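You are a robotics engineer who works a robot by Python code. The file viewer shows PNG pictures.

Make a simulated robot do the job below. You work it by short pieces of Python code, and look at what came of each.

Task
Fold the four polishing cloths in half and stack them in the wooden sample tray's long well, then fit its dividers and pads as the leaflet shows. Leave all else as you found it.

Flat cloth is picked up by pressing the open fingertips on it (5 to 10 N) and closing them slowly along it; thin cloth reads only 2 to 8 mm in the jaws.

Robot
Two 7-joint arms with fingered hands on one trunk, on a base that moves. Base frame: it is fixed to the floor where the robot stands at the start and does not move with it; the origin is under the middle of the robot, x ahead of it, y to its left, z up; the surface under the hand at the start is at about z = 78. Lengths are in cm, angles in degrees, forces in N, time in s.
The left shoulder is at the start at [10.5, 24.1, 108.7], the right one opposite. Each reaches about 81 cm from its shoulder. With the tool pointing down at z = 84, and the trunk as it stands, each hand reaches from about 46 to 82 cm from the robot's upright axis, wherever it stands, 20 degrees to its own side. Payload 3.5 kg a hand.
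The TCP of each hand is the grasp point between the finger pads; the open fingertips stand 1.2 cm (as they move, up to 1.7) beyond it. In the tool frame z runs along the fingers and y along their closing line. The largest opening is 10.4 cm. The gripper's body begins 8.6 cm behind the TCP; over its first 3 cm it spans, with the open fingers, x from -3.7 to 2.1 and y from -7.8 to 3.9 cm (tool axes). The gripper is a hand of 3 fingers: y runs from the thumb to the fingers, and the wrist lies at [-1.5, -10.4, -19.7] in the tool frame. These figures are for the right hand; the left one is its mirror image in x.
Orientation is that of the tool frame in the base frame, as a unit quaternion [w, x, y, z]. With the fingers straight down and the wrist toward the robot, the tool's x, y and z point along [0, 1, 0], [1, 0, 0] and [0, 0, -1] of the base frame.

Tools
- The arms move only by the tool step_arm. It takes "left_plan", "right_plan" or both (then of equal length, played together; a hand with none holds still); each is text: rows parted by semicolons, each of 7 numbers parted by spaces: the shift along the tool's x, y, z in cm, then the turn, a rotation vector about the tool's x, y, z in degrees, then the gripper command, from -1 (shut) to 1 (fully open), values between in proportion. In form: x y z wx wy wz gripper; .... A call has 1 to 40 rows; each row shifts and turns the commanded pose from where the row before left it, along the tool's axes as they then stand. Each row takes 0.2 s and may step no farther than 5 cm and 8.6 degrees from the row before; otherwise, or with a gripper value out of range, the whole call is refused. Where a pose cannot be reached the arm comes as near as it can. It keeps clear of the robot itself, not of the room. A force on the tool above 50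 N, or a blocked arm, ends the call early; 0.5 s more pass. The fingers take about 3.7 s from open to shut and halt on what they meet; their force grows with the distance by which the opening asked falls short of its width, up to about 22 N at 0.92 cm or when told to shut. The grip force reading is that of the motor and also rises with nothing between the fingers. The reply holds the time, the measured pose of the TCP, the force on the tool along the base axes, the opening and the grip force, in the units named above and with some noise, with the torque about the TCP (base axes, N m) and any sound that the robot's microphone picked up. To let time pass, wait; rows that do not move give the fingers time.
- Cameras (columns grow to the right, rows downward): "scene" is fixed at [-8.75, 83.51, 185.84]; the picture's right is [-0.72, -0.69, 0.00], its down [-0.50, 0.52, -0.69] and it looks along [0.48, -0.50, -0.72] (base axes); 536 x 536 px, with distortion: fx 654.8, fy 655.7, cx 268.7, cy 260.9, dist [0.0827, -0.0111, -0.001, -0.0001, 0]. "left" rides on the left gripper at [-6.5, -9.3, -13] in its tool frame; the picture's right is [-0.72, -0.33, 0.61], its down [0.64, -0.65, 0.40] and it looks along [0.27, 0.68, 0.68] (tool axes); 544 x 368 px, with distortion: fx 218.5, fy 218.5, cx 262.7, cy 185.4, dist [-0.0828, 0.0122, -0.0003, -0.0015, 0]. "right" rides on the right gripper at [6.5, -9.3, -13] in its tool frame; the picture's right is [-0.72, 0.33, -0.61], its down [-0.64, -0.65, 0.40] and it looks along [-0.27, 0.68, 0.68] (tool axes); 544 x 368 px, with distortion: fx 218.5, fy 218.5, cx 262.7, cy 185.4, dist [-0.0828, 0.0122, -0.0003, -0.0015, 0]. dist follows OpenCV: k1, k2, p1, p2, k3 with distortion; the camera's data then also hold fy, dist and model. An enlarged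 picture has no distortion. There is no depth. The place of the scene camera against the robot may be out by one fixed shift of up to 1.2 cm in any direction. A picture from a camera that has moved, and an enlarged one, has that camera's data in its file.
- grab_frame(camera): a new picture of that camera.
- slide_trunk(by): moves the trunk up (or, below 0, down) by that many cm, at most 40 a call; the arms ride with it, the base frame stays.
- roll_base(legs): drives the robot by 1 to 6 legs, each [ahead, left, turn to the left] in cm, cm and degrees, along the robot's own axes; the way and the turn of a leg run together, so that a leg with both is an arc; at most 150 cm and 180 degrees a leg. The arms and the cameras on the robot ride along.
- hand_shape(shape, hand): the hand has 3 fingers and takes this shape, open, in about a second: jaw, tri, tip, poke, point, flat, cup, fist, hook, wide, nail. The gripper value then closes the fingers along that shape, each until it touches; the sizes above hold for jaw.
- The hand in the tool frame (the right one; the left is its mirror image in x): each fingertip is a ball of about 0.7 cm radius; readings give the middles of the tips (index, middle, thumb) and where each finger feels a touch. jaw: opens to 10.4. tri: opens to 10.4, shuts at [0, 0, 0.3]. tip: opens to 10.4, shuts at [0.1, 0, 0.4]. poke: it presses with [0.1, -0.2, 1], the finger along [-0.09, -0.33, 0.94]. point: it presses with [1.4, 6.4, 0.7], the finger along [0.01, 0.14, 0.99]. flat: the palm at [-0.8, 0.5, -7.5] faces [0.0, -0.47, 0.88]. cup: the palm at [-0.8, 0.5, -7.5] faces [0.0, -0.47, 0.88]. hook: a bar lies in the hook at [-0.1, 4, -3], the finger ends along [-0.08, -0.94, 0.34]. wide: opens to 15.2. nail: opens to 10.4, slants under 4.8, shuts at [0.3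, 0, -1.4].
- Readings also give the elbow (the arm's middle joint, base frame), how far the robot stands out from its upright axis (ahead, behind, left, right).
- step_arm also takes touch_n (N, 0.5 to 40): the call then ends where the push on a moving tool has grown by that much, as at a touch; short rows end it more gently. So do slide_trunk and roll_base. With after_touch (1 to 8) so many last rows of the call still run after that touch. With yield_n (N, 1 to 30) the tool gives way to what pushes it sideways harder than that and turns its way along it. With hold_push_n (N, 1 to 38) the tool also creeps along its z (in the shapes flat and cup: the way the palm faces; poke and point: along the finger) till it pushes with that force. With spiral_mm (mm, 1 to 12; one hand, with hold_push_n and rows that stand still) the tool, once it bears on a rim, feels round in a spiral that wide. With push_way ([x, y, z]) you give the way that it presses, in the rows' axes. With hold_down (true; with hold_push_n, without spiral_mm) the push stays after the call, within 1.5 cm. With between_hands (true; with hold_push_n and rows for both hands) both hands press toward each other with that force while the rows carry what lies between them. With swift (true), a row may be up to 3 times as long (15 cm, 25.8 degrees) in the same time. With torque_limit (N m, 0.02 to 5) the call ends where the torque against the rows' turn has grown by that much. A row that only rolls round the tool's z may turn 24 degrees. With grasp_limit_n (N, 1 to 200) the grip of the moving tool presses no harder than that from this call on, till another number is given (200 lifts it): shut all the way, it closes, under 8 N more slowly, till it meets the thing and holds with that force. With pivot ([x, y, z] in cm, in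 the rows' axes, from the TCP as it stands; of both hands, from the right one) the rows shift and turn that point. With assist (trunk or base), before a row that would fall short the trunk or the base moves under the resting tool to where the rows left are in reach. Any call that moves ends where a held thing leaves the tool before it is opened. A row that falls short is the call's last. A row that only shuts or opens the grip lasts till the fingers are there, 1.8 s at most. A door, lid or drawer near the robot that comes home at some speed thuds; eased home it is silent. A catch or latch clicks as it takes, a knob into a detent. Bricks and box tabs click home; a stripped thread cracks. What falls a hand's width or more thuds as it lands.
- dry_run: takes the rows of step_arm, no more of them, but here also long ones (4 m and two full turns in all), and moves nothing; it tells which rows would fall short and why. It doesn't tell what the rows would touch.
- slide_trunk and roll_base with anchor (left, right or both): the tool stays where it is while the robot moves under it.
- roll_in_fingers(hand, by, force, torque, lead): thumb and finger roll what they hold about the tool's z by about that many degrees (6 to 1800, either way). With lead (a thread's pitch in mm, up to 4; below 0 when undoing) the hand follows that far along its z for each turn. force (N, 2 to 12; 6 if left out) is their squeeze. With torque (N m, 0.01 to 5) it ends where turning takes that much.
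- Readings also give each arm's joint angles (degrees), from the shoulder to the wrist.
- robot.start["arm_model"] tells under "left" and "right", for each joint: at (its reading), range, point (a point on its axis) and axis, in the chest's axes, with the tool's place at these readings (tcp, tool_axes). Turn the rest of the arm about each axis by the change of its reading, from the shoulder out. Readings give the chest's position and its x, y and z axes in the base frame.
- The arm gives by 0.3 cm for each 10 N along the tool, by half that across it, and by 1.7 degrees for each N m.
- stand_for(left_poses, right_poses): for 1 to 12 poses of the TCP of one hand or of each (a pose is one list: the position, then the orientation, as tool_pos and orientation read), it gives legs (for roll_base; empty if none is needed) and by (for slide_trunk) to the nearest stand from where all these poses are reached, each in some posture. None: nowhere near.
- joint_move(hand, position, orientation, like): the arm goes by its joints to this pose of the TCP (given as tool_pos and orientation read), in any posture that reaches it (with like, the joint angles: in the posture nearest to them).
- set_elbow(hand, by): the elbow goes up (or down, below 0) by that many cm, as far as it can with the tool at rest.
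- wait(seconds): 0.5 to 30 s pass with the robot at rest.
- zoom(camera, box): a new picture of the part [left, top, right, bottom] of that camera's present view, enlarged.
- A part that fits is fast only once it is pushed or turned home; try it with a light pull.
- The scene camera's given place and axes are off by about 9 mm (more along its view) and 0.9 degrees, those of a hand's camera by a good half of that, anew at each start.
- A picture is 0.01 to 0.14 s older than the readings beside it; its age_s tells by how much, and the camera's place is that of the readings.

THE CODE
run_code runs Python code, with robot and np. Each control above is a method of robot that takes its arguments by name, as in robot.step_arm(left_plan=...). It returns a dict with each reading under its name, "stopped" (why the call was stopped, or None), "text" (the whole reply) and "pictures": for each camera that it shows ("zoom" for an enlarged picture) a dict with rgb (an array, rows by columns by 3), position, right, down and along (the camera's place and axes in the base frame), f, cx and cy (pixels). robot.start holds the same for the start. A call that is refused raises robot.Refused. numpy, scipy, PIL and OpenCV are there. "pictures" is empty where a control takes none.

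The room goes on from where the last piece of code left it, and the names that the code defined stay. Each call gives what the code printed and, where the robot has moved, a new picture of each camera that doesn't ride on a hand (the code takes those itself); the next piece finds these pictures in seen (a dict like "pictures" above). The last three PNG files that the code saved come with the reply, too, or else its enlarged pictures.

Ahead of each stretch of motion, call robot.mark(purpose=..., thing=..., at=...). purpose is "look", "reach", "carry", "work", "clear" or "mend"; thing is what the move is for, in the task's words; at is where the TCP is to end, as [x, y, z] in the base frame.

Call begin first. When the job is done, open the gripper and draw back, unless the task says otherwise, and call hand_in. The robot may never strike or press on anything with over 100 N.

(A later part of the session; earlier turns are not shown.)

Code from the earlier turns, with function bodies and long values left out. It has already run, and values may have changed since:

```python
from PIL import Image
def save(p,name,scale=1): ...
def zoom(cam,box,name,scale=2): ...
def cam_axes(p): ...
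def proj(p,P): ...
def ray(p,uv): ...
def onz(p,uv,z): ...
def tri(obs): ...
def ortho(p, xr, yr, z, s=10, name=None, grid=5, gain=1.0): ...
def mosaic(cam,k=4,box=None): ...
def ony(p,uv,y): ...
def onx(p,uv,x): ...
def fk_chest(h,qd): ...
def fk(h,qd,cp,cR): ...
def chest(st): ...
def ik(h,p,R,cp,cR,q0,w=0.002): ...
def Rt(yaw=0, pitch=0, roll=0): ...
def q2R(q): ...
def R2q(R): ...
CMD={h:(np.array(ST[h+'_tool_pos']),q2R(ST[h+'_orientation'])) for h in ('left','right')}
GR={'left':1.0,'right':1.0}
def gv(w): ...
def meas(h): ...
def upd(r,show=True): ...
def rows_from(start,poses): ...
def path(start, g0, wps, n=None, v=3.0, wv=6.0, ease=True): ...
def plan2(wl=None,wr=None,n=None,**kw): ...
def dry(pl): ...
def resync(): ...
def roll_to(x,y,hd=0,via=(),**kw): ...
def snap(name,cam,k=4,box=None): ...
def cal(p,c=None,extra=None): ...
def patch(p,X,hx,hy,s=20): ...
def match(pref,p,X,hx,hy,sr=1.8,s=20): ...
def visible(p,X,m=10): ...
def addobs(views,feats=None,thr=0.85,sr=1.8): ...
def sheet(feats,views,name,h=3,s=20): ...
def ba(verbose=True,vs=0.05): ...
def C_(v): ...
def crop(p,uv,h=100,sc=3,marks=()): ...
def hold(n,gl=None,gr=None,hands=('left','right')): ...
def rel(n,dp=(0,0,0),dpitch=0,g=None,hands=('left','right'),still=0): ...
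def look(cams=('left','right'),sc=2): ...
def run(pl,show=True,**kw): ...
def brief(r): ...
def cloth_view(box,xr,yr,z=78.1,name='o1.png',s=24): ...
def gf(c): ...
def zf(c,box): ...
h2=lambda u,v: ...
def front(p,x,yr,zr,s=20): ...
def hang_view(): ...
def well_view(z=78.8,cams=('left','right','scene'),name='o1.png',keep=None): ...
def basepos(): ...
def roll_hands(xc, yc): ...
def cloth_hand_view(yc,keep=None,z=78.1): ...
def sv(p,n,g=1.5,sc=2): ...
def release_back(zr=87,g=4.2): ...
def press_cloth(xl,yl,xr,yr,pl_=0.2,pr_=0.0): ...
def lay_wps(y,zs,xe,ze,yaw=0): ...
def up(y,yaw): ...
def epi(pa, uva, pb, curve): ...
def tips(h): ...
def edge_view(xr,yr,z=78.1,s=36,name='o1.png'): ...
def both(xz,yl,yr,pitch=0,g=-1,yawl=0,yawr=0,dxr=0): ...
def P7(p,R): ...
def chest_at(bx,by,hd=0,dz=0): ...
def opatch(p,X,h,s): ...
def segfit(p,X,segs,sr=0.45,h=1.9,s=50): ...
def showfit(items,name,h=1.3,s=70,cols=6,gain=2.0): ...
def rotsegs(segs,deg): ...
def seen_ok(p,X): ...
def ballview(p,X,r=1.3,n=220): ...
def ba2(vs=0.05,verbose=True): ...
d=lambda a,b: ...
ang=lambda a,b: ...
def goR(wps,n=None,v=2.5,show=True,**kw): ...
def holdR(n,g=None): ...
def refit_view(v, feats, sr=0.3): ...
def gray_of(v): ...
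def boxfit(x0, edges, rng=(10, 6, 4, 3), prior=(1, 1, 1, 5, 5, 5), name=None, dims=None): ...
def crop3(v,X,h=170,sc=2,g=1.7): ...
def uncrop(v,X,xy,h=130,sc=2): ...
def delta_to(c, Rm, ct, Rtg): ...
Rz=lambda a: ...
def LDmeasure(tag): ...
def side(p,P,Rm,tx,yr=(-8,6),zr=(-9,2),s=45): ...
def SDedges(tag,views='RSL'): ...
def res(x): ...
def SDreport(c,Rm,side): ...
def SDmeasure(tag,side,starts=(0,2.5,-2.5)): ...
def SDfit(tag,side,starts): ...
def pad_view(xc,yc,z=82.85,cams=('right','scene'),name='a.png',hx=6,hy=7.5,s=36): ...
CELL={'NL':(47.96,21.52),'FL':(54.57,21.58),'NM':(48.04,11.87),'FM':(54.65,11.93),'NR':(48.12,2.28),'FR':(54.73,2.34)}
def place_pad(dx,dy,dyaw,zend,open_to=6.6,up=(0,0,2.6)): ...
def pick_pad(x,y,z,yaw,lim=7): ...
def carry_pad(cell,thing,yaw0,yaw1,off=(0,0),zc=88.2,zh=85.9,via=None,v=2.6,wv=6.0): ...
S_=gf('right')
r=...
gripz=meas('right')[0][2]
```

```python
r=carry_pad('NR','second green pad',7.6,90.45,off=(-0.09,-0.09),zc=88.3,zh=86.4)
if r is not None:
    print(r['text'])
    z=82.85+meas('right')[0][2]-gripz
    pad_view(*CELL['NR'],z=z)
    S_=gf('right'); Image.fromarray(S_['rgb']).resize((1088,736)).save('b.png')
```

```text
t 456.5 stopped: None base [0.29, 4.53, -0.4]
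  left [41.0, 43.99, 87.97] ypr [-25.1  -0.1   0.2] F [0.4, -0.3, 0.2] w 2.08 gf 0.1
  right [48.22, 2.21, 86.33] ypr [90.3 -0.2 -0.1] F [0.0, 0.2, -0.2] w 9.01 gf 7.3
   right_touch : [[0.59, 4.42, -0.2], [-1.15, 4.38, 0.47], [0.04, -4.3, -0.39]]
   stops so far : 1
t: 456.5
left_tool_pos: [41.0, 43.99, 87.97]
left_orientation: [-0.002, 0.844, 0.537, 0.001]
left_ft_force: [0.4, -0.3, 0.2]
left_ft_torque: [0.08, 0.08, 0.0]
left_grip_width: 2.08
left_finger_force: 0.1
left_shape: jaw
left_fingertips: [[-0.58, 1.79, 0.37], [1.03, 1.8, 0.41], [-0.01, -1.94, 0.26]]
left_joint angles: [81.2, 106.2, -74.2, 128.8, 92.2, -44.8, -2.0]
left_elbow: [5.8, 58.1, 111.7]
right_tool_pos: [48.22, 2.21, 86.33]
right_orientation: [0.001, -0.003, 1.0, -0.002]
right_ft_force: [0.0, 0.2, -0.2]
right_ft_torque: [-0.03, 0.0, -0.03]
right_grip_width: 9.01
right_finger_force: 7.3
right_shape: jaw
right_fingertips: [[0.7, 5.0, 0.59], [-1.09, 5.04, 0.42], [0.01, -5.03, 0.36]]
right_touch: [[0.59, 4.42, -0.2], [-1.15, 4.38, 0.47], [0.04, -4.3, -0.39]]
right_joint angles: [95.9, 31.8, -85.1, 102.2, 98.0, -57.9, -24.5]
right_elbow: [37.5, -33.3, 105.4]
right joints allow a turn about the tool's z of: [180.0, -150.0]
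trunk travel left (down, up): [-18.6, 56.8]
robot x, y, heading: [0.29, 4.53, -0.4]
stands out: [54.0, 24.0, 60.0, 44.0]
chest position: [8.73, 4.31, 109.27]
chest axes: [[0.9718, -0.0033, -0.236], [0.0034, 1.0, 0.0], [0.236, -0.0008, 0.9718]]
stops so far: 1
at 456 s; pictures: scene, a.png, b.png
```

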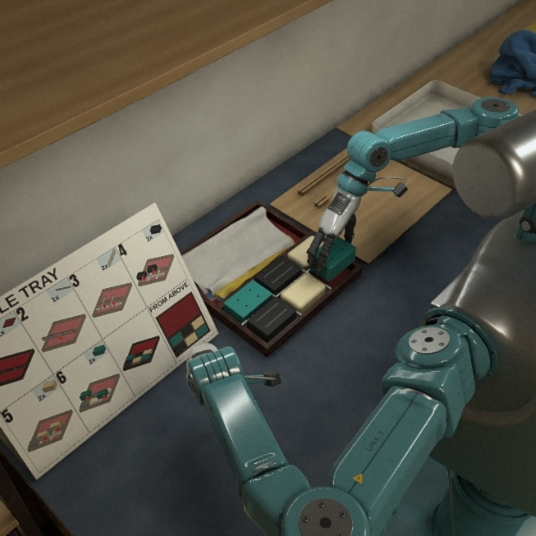

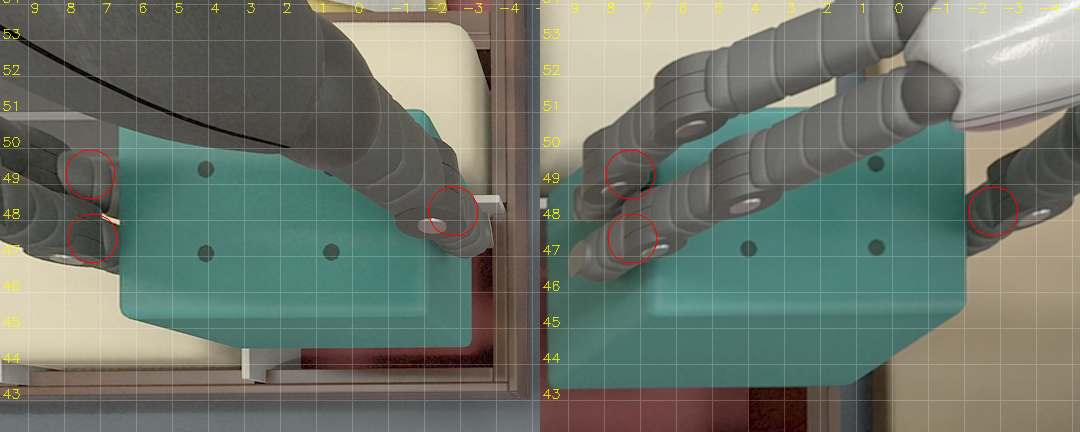

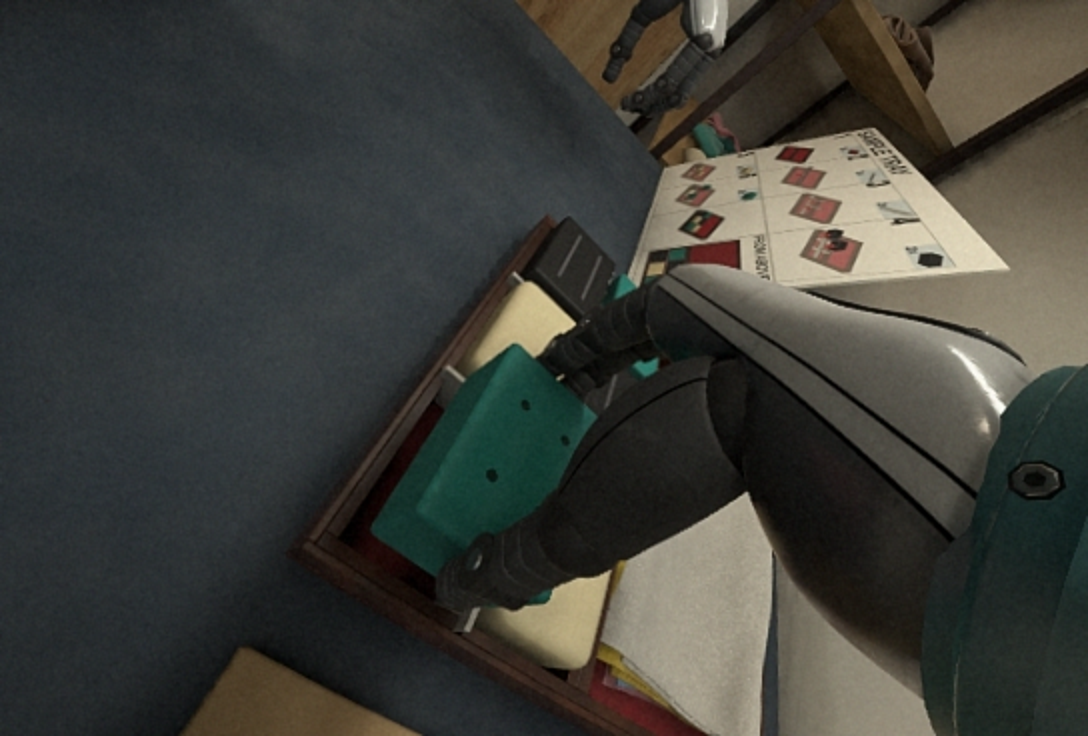

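```python
robot.mark(purpose="carry",thing="second green pad",at=[48.05,2.21,84.2])
p,Rm=CMD['right']; pm=meas('right')[0]; print(p,pm); g=GR['right']
dx,dy,dyaw,zend=-0.15,0.0,0.15,84.2
R2=Rz(dyaw)@Rm; q=p+[dx,dy,0]; dz=zend-pm[2]
rows=[(p+np.array([dx,dy,-0.25])*u,Rz(dyaw*u)@Rm,g) for u in(0.5,1)]
n=max(2,int(np.ceil((-dz-0.25)/0.45))); rows+=[(q+[0,0,-0.25+(dz+0.25)*(i+1)/n],R2,g) for i in range(n)]
r=run({'right':rows},touch_n=4)
print(tips('right'))
z=82.85+meas('right')[0][2]-gripz
pad_view(*CELL['NR'],z=z)
```

```text
[48.22  2.21 86.33] [48.22  2.21 86.33]
t 458.3 stopped: None base [0.29, 4.53, -0.4]
  left [40.99, 43.99, 87.98] ypr [-25.1  -0.1   0.2] F [0.2, -0.3, 0.3] w 2.08 gf 0.0
  right [48.04, 2.19, 84.16] ypr [90.3 -0.2 -0.2] F [0.3, 0.4, 0.0] w 9.11 gf 7.2
   right_touch : [[0.65, 4.47, -0.27], [-1.04, 4.42, 0.56], [0.01, -4.32, -0.23]]
   stops so far : 1
[array([47.38,  7.23, 83.75]), array([49.13,  7.21, 83.67]), array([48.06, -2.84, 83.82])]
at 458 s; pictures: scene, a.png
```

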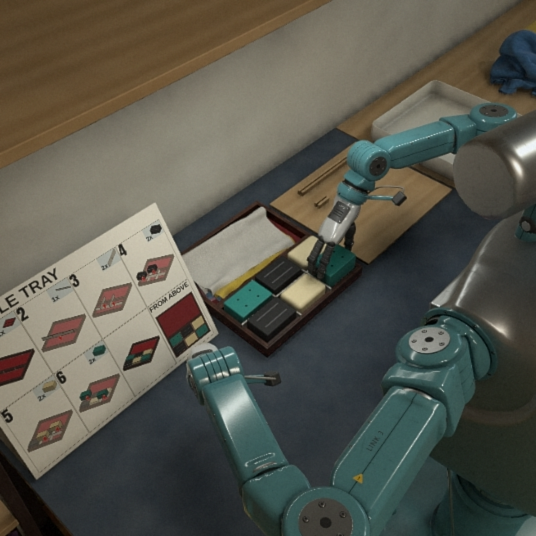

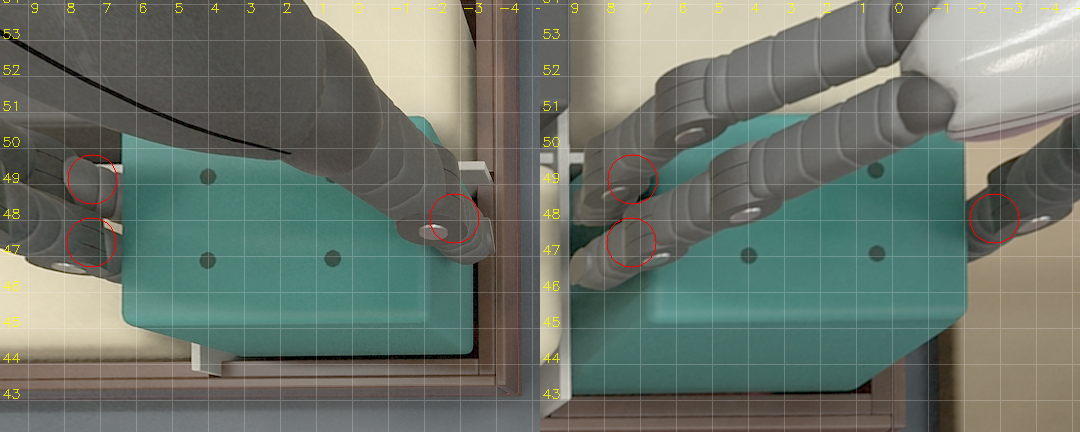

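```python
p,Rm=CMD['right']; g2=gv(9.9); up=np.array([0,0,3.0])
robot.mark(purpose="clear",thing="second green pad",at=[float(a) for a in p+up])
r=run({'right':[(p,Rm,gv(9.0)),(p,Rm,g2),(p,Rm,g2),(p,Rm,g2),(p+up*0.1,Rm,g2),(p+up*0.45,Rm,g2),(p+up,Rm,g2)]})
print(r['text'][-300:])
pad_view(*CELL['NR'],z=82.85)
S_=gf('right'); Image.fromarray(S_['rgb']).resize((1088,736)).save('b.png')
```

```text
t 460.9 stopped: None base [0.29, 4.53, -0.4]
  left [40.99, 43.99, 87.98] ypr [-25.1  -0.1   0.2] F [0.1, -0.4, 0.2] w 2.08 gf 0.0
  right [48.05, 2.17, 87.2] ypr [90.3 -0.1 -0.2] F [-0.3, 0.3, -0.6] w 9.64 gf 0.0
   stops so far : 1
 about the tool's z of: [180.0, -150.0]
trunk travel left (down, up): [-18.6, 56.8]
robot x, y, heading: [0.29, 4.53, -0.4]
stands out: [54.0, 24.0, 60.0, 44.0]
chest position: [8.72, 4.3, 109.27]
chest axes: [[0.9718, -0.0033, -0.2359], [0.0034, 1.0, 0.0], [0.2359, -0.0008, 0.9718]]
stops so far: 1
at 461 s; pictures: scene, a.png, b.png
```

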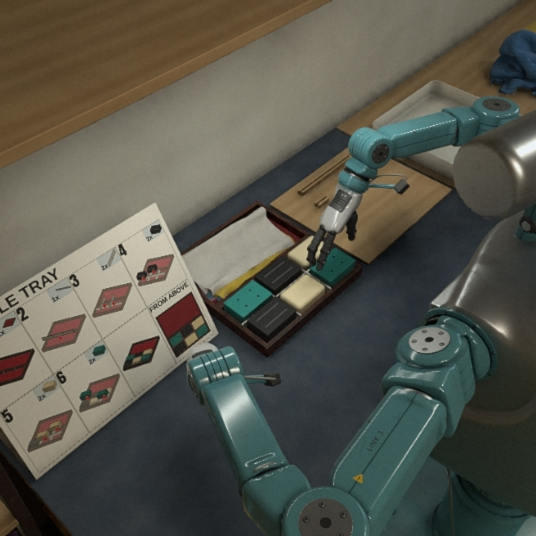

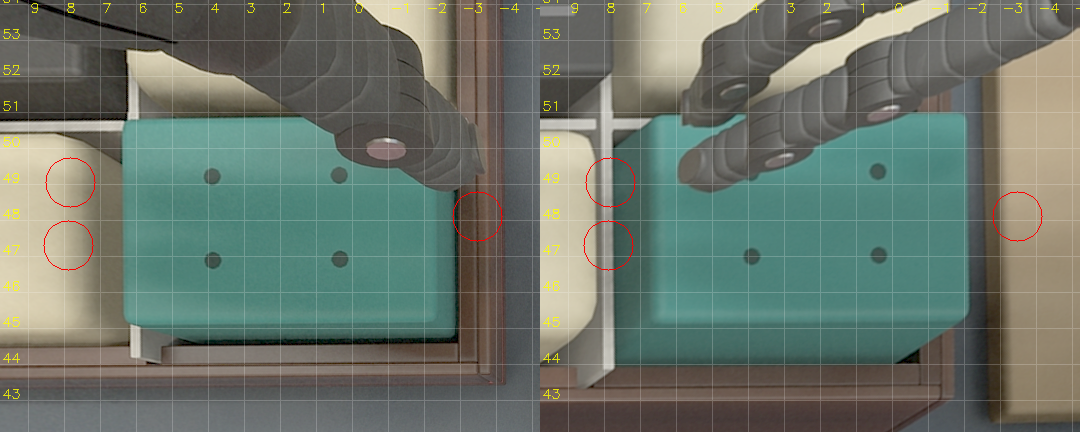

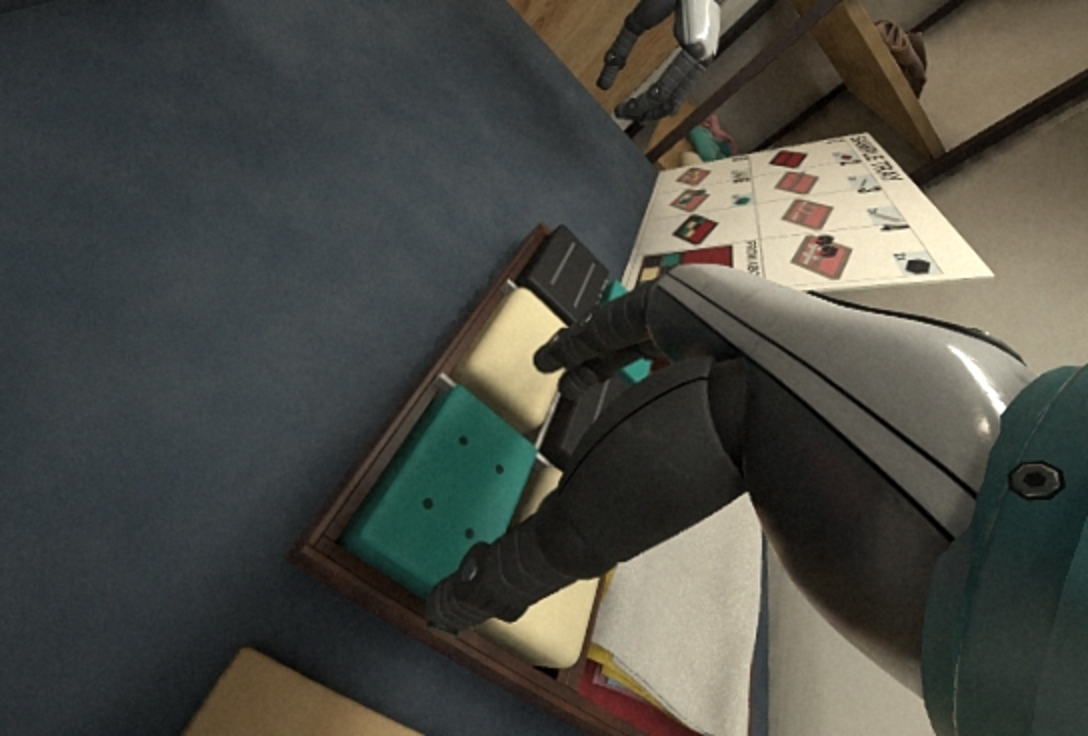

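```python
z1=robot.zoom(camera='scene',box=[0,195,230,480]); Image.fromarray(z1['pictures']['zoom']['rgb']).save('a.png')
z2=robot.zoom(camera='scene',box=[170,185,375,370]); Image.fromarray(z2['pictures']['zoom']['rgb']).save('b.png')
z3=robot.zoom(camera='scene',box=[145,265,225,365]); Image.fromarray(z3['pictures']['zoom']['rgb']).save('c.png')
```

```text
at 461 s; pictures: a.png, b.png, c.png
```

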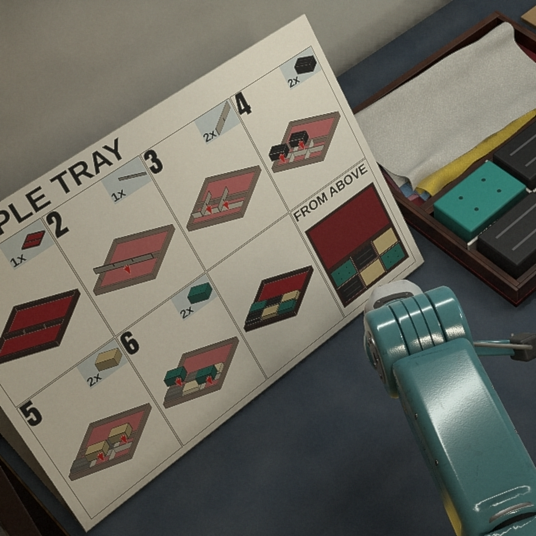

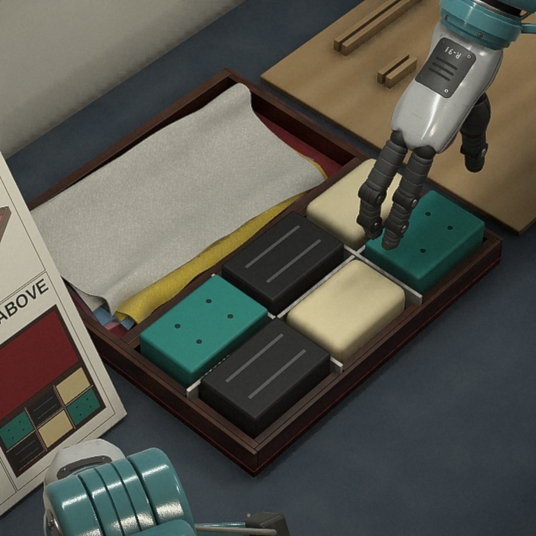

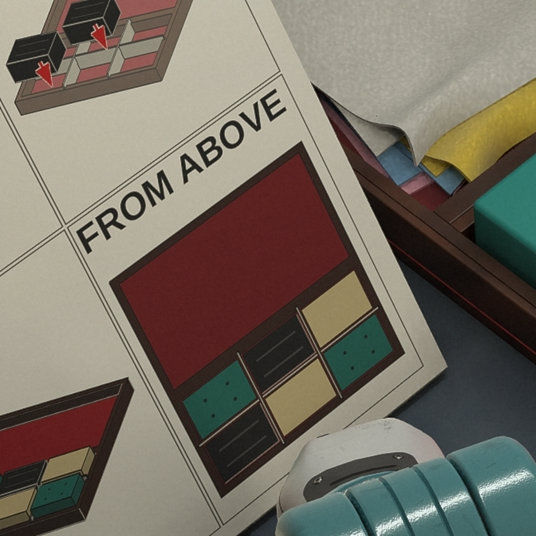

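```python
p,Rm=CMD['right']
W=[(p+[-0.5,-1.5,3.5],Rt(88),1.0),(np.array([44.5,-9,94]),Rt(72),1.0),(np.array([42,-18,95]),Rt(55),1.0)]
pl=plan2(None,W,v=2.8,wv=6.0)
n=len(pl['right']); pl['left']=[(CMD['left'][0],CMD['left'][1],GR['left']+(1-GR['left'])*min(1,(i+1)/2)) for i in range(n)]
d_=robot.dry_run(right_plan=rows_from(CMD['right'],pl['right'])); print(n,d_['text'])
if 'every row' in d_['text']:
    robot.mark(purpose="clear",thing="sample tray",at=[42.0,-18.0,95.0])
    r=run(pl)
    z2=robot.zoom(camera='scene',box=[170,185,375,370]); Image.fromarray(z2['pictures']['zoom']['rgb']).resize((900,900)).save('a.png')
    Image.fromarray(gf('right')['rgb']).resize((1088,736)).save('b.png')
    Image.fromarray(gf('left')['rgb']).resize((1088,736)).save('c.png')
```

```text
12 every row is in reach
right fingertips at the last pose, as now bent (base frame): [[44.7, -13.0, 94.7], [46.1, -14.1, 94.6], [38.7, -22.7, 94.8]]
t 463.7 stopped: None base [0.29, 4.53, -0.4]
  left [41.0, 44.0, 87.98] ypr [-25.1  -0.1   0.2] F [0.3, -0.3, 0.2] w 10.3 gf 0.1
  right [42.0, -18.04, 94.92] ypr [54.8 -0.1  0.3] F [-0.3, 0.4, -0.9] w 10.23 gf 0.0
   stops so far : 1
at 464 s; pictures: scene, a.png, b.png, c.png
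```

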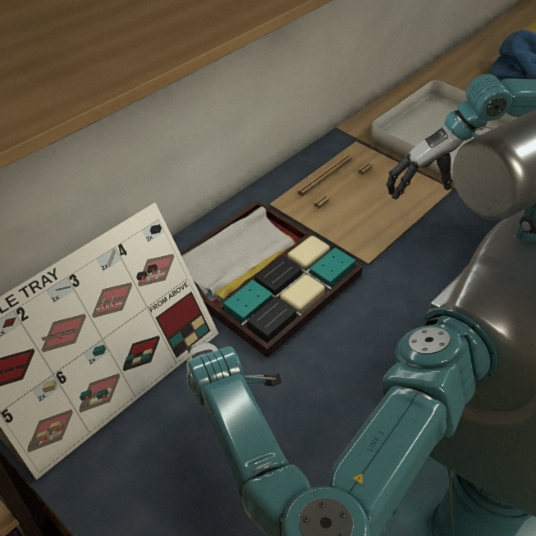

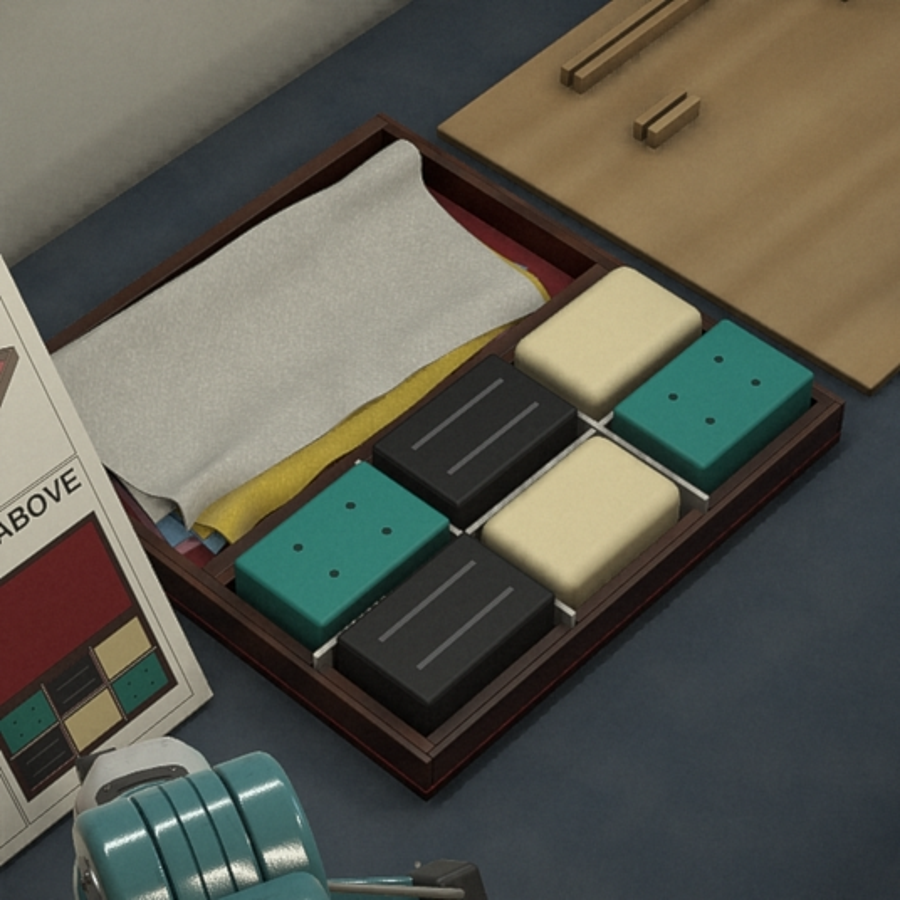

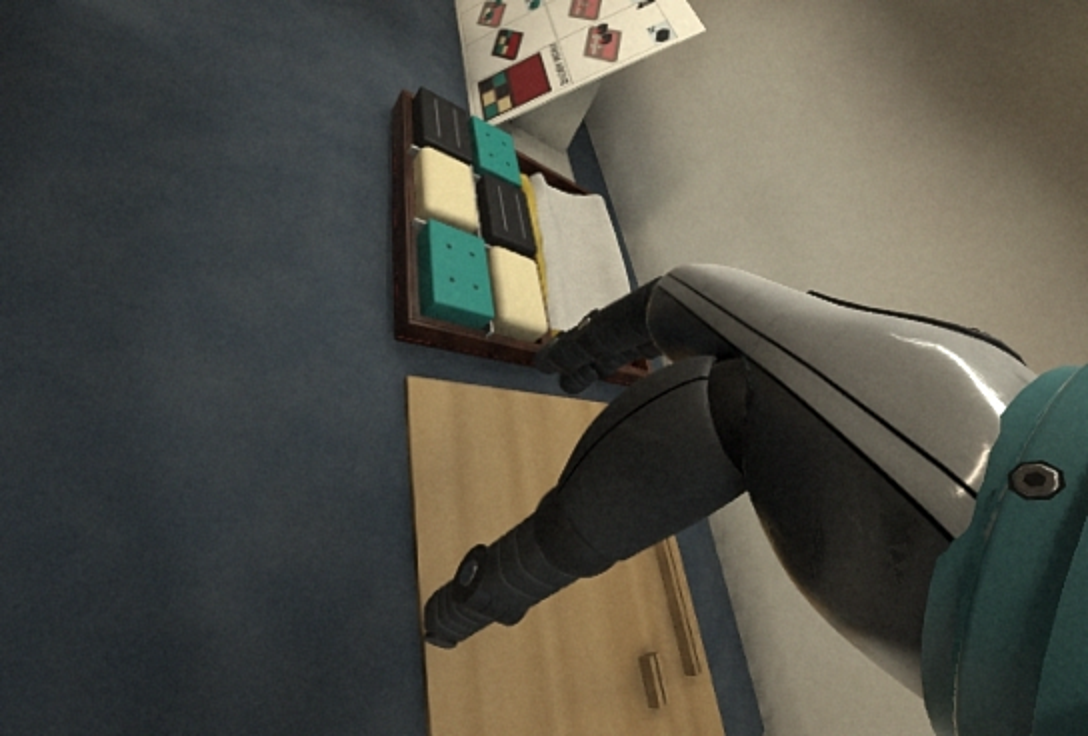

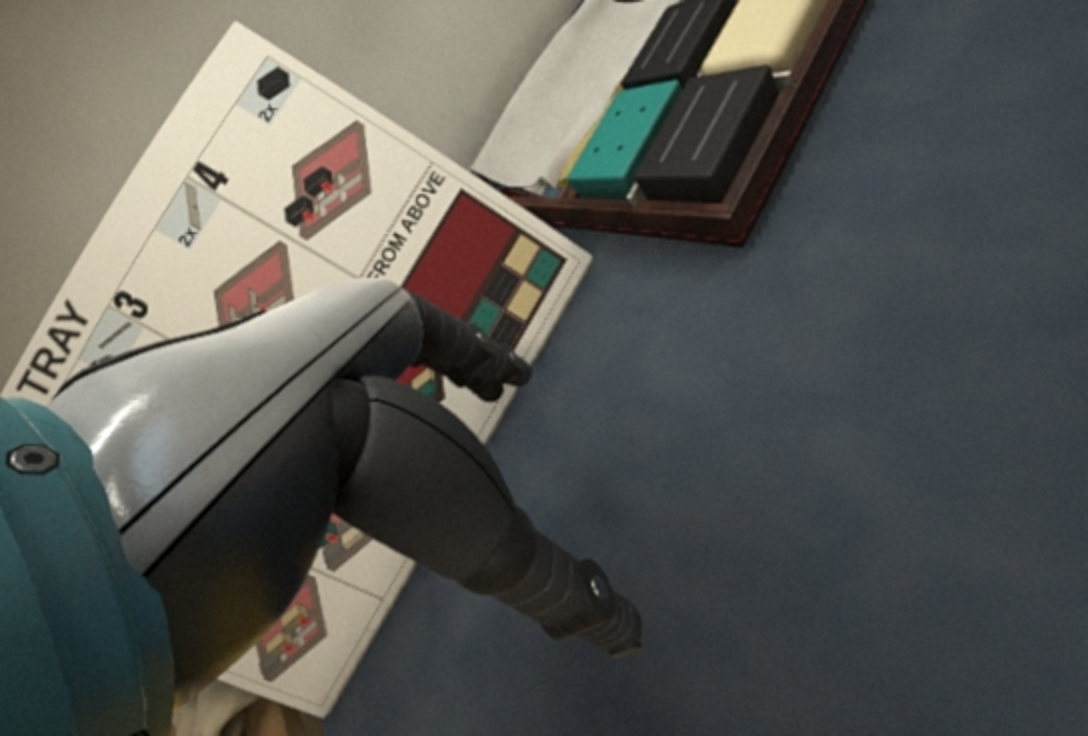

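```python
a=robot.zoom(camera='right',box=[235,70,335,170]); Image.fromarray(a['pictures']['zoom']['rgb']).resize((800,800)).save('a.png')
a=robot.zoom(camera='left',box=[225,0,345,120]); Image.fromarray(a['pictures']['zoom']['rgb']).resize((800,800)).save('b.png')
a=robot.zoom(camera='scene',box=[175,195,305,315]); Image.fromarray(a['pictures']['zoom']['rgb']).resize((860,800)).save('c.png')
```

```text
at 464 s; pictures: a.png, b.png, c.png
```

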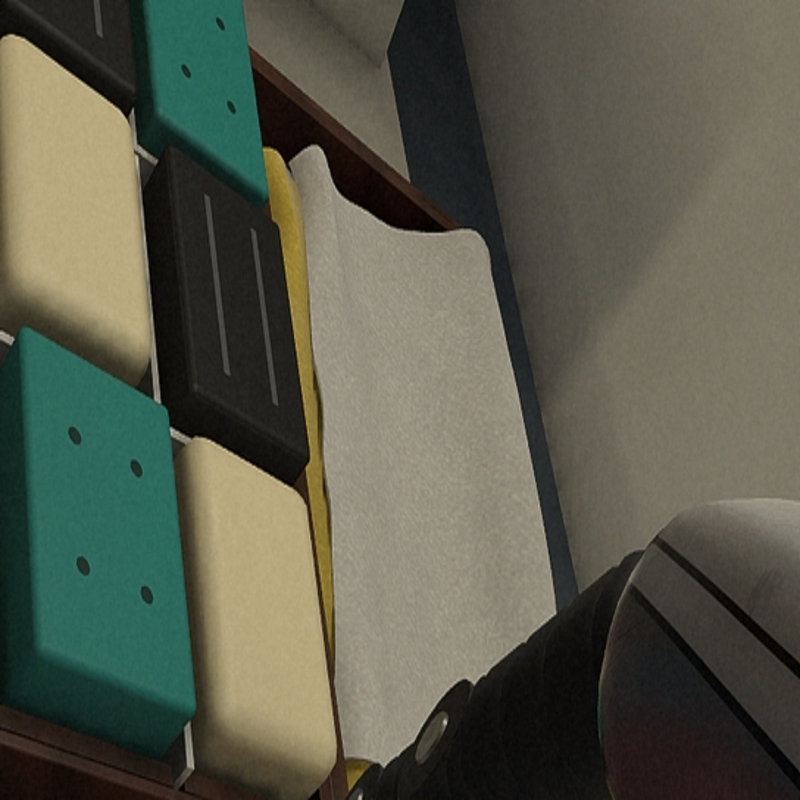

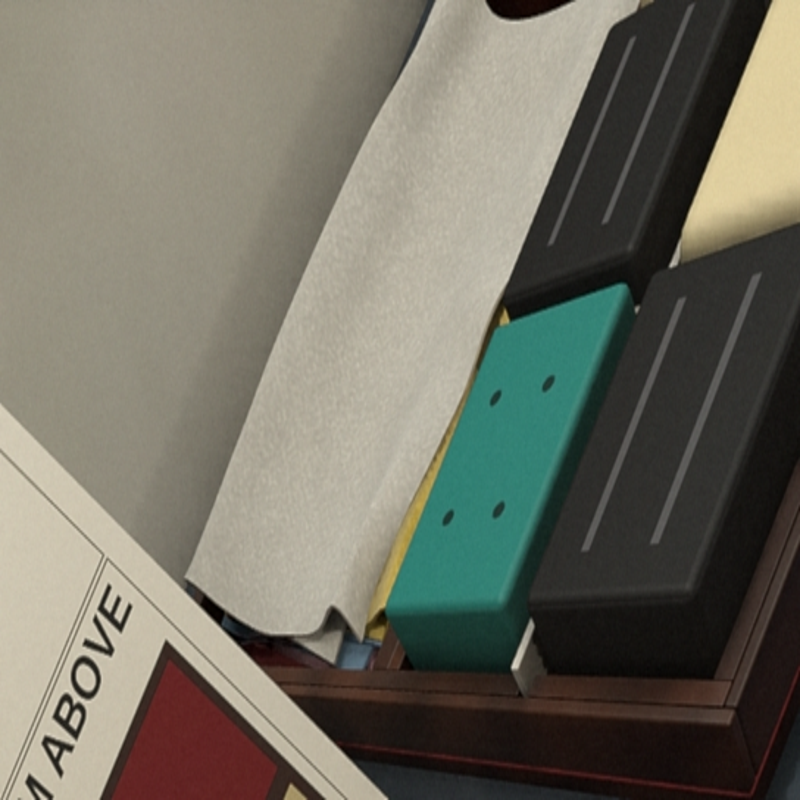

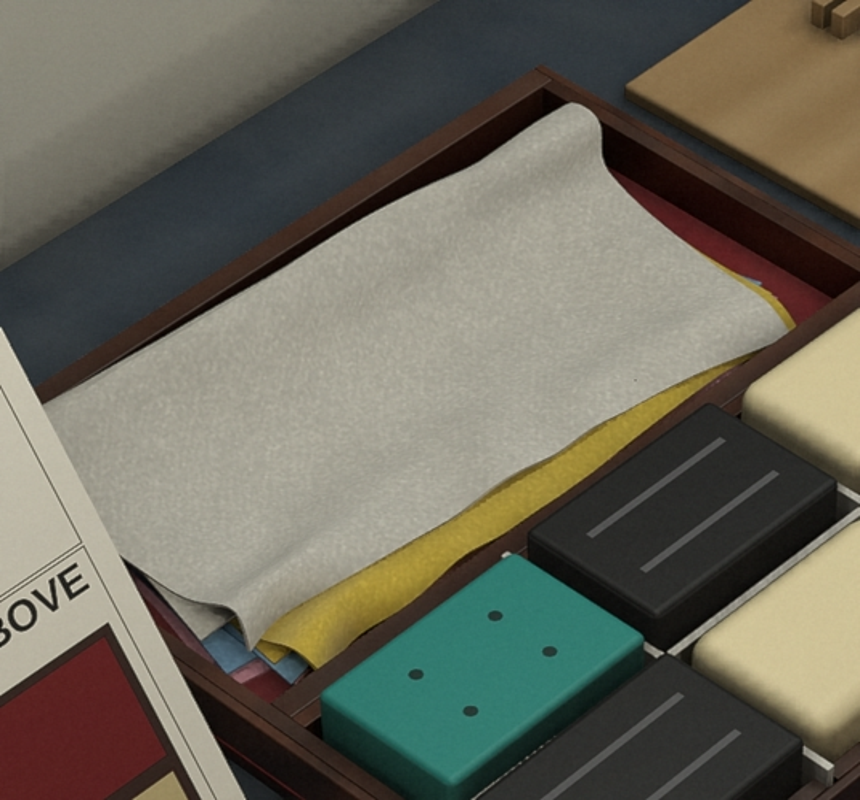

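Request:
hand_in()

```text
Handed in.
```

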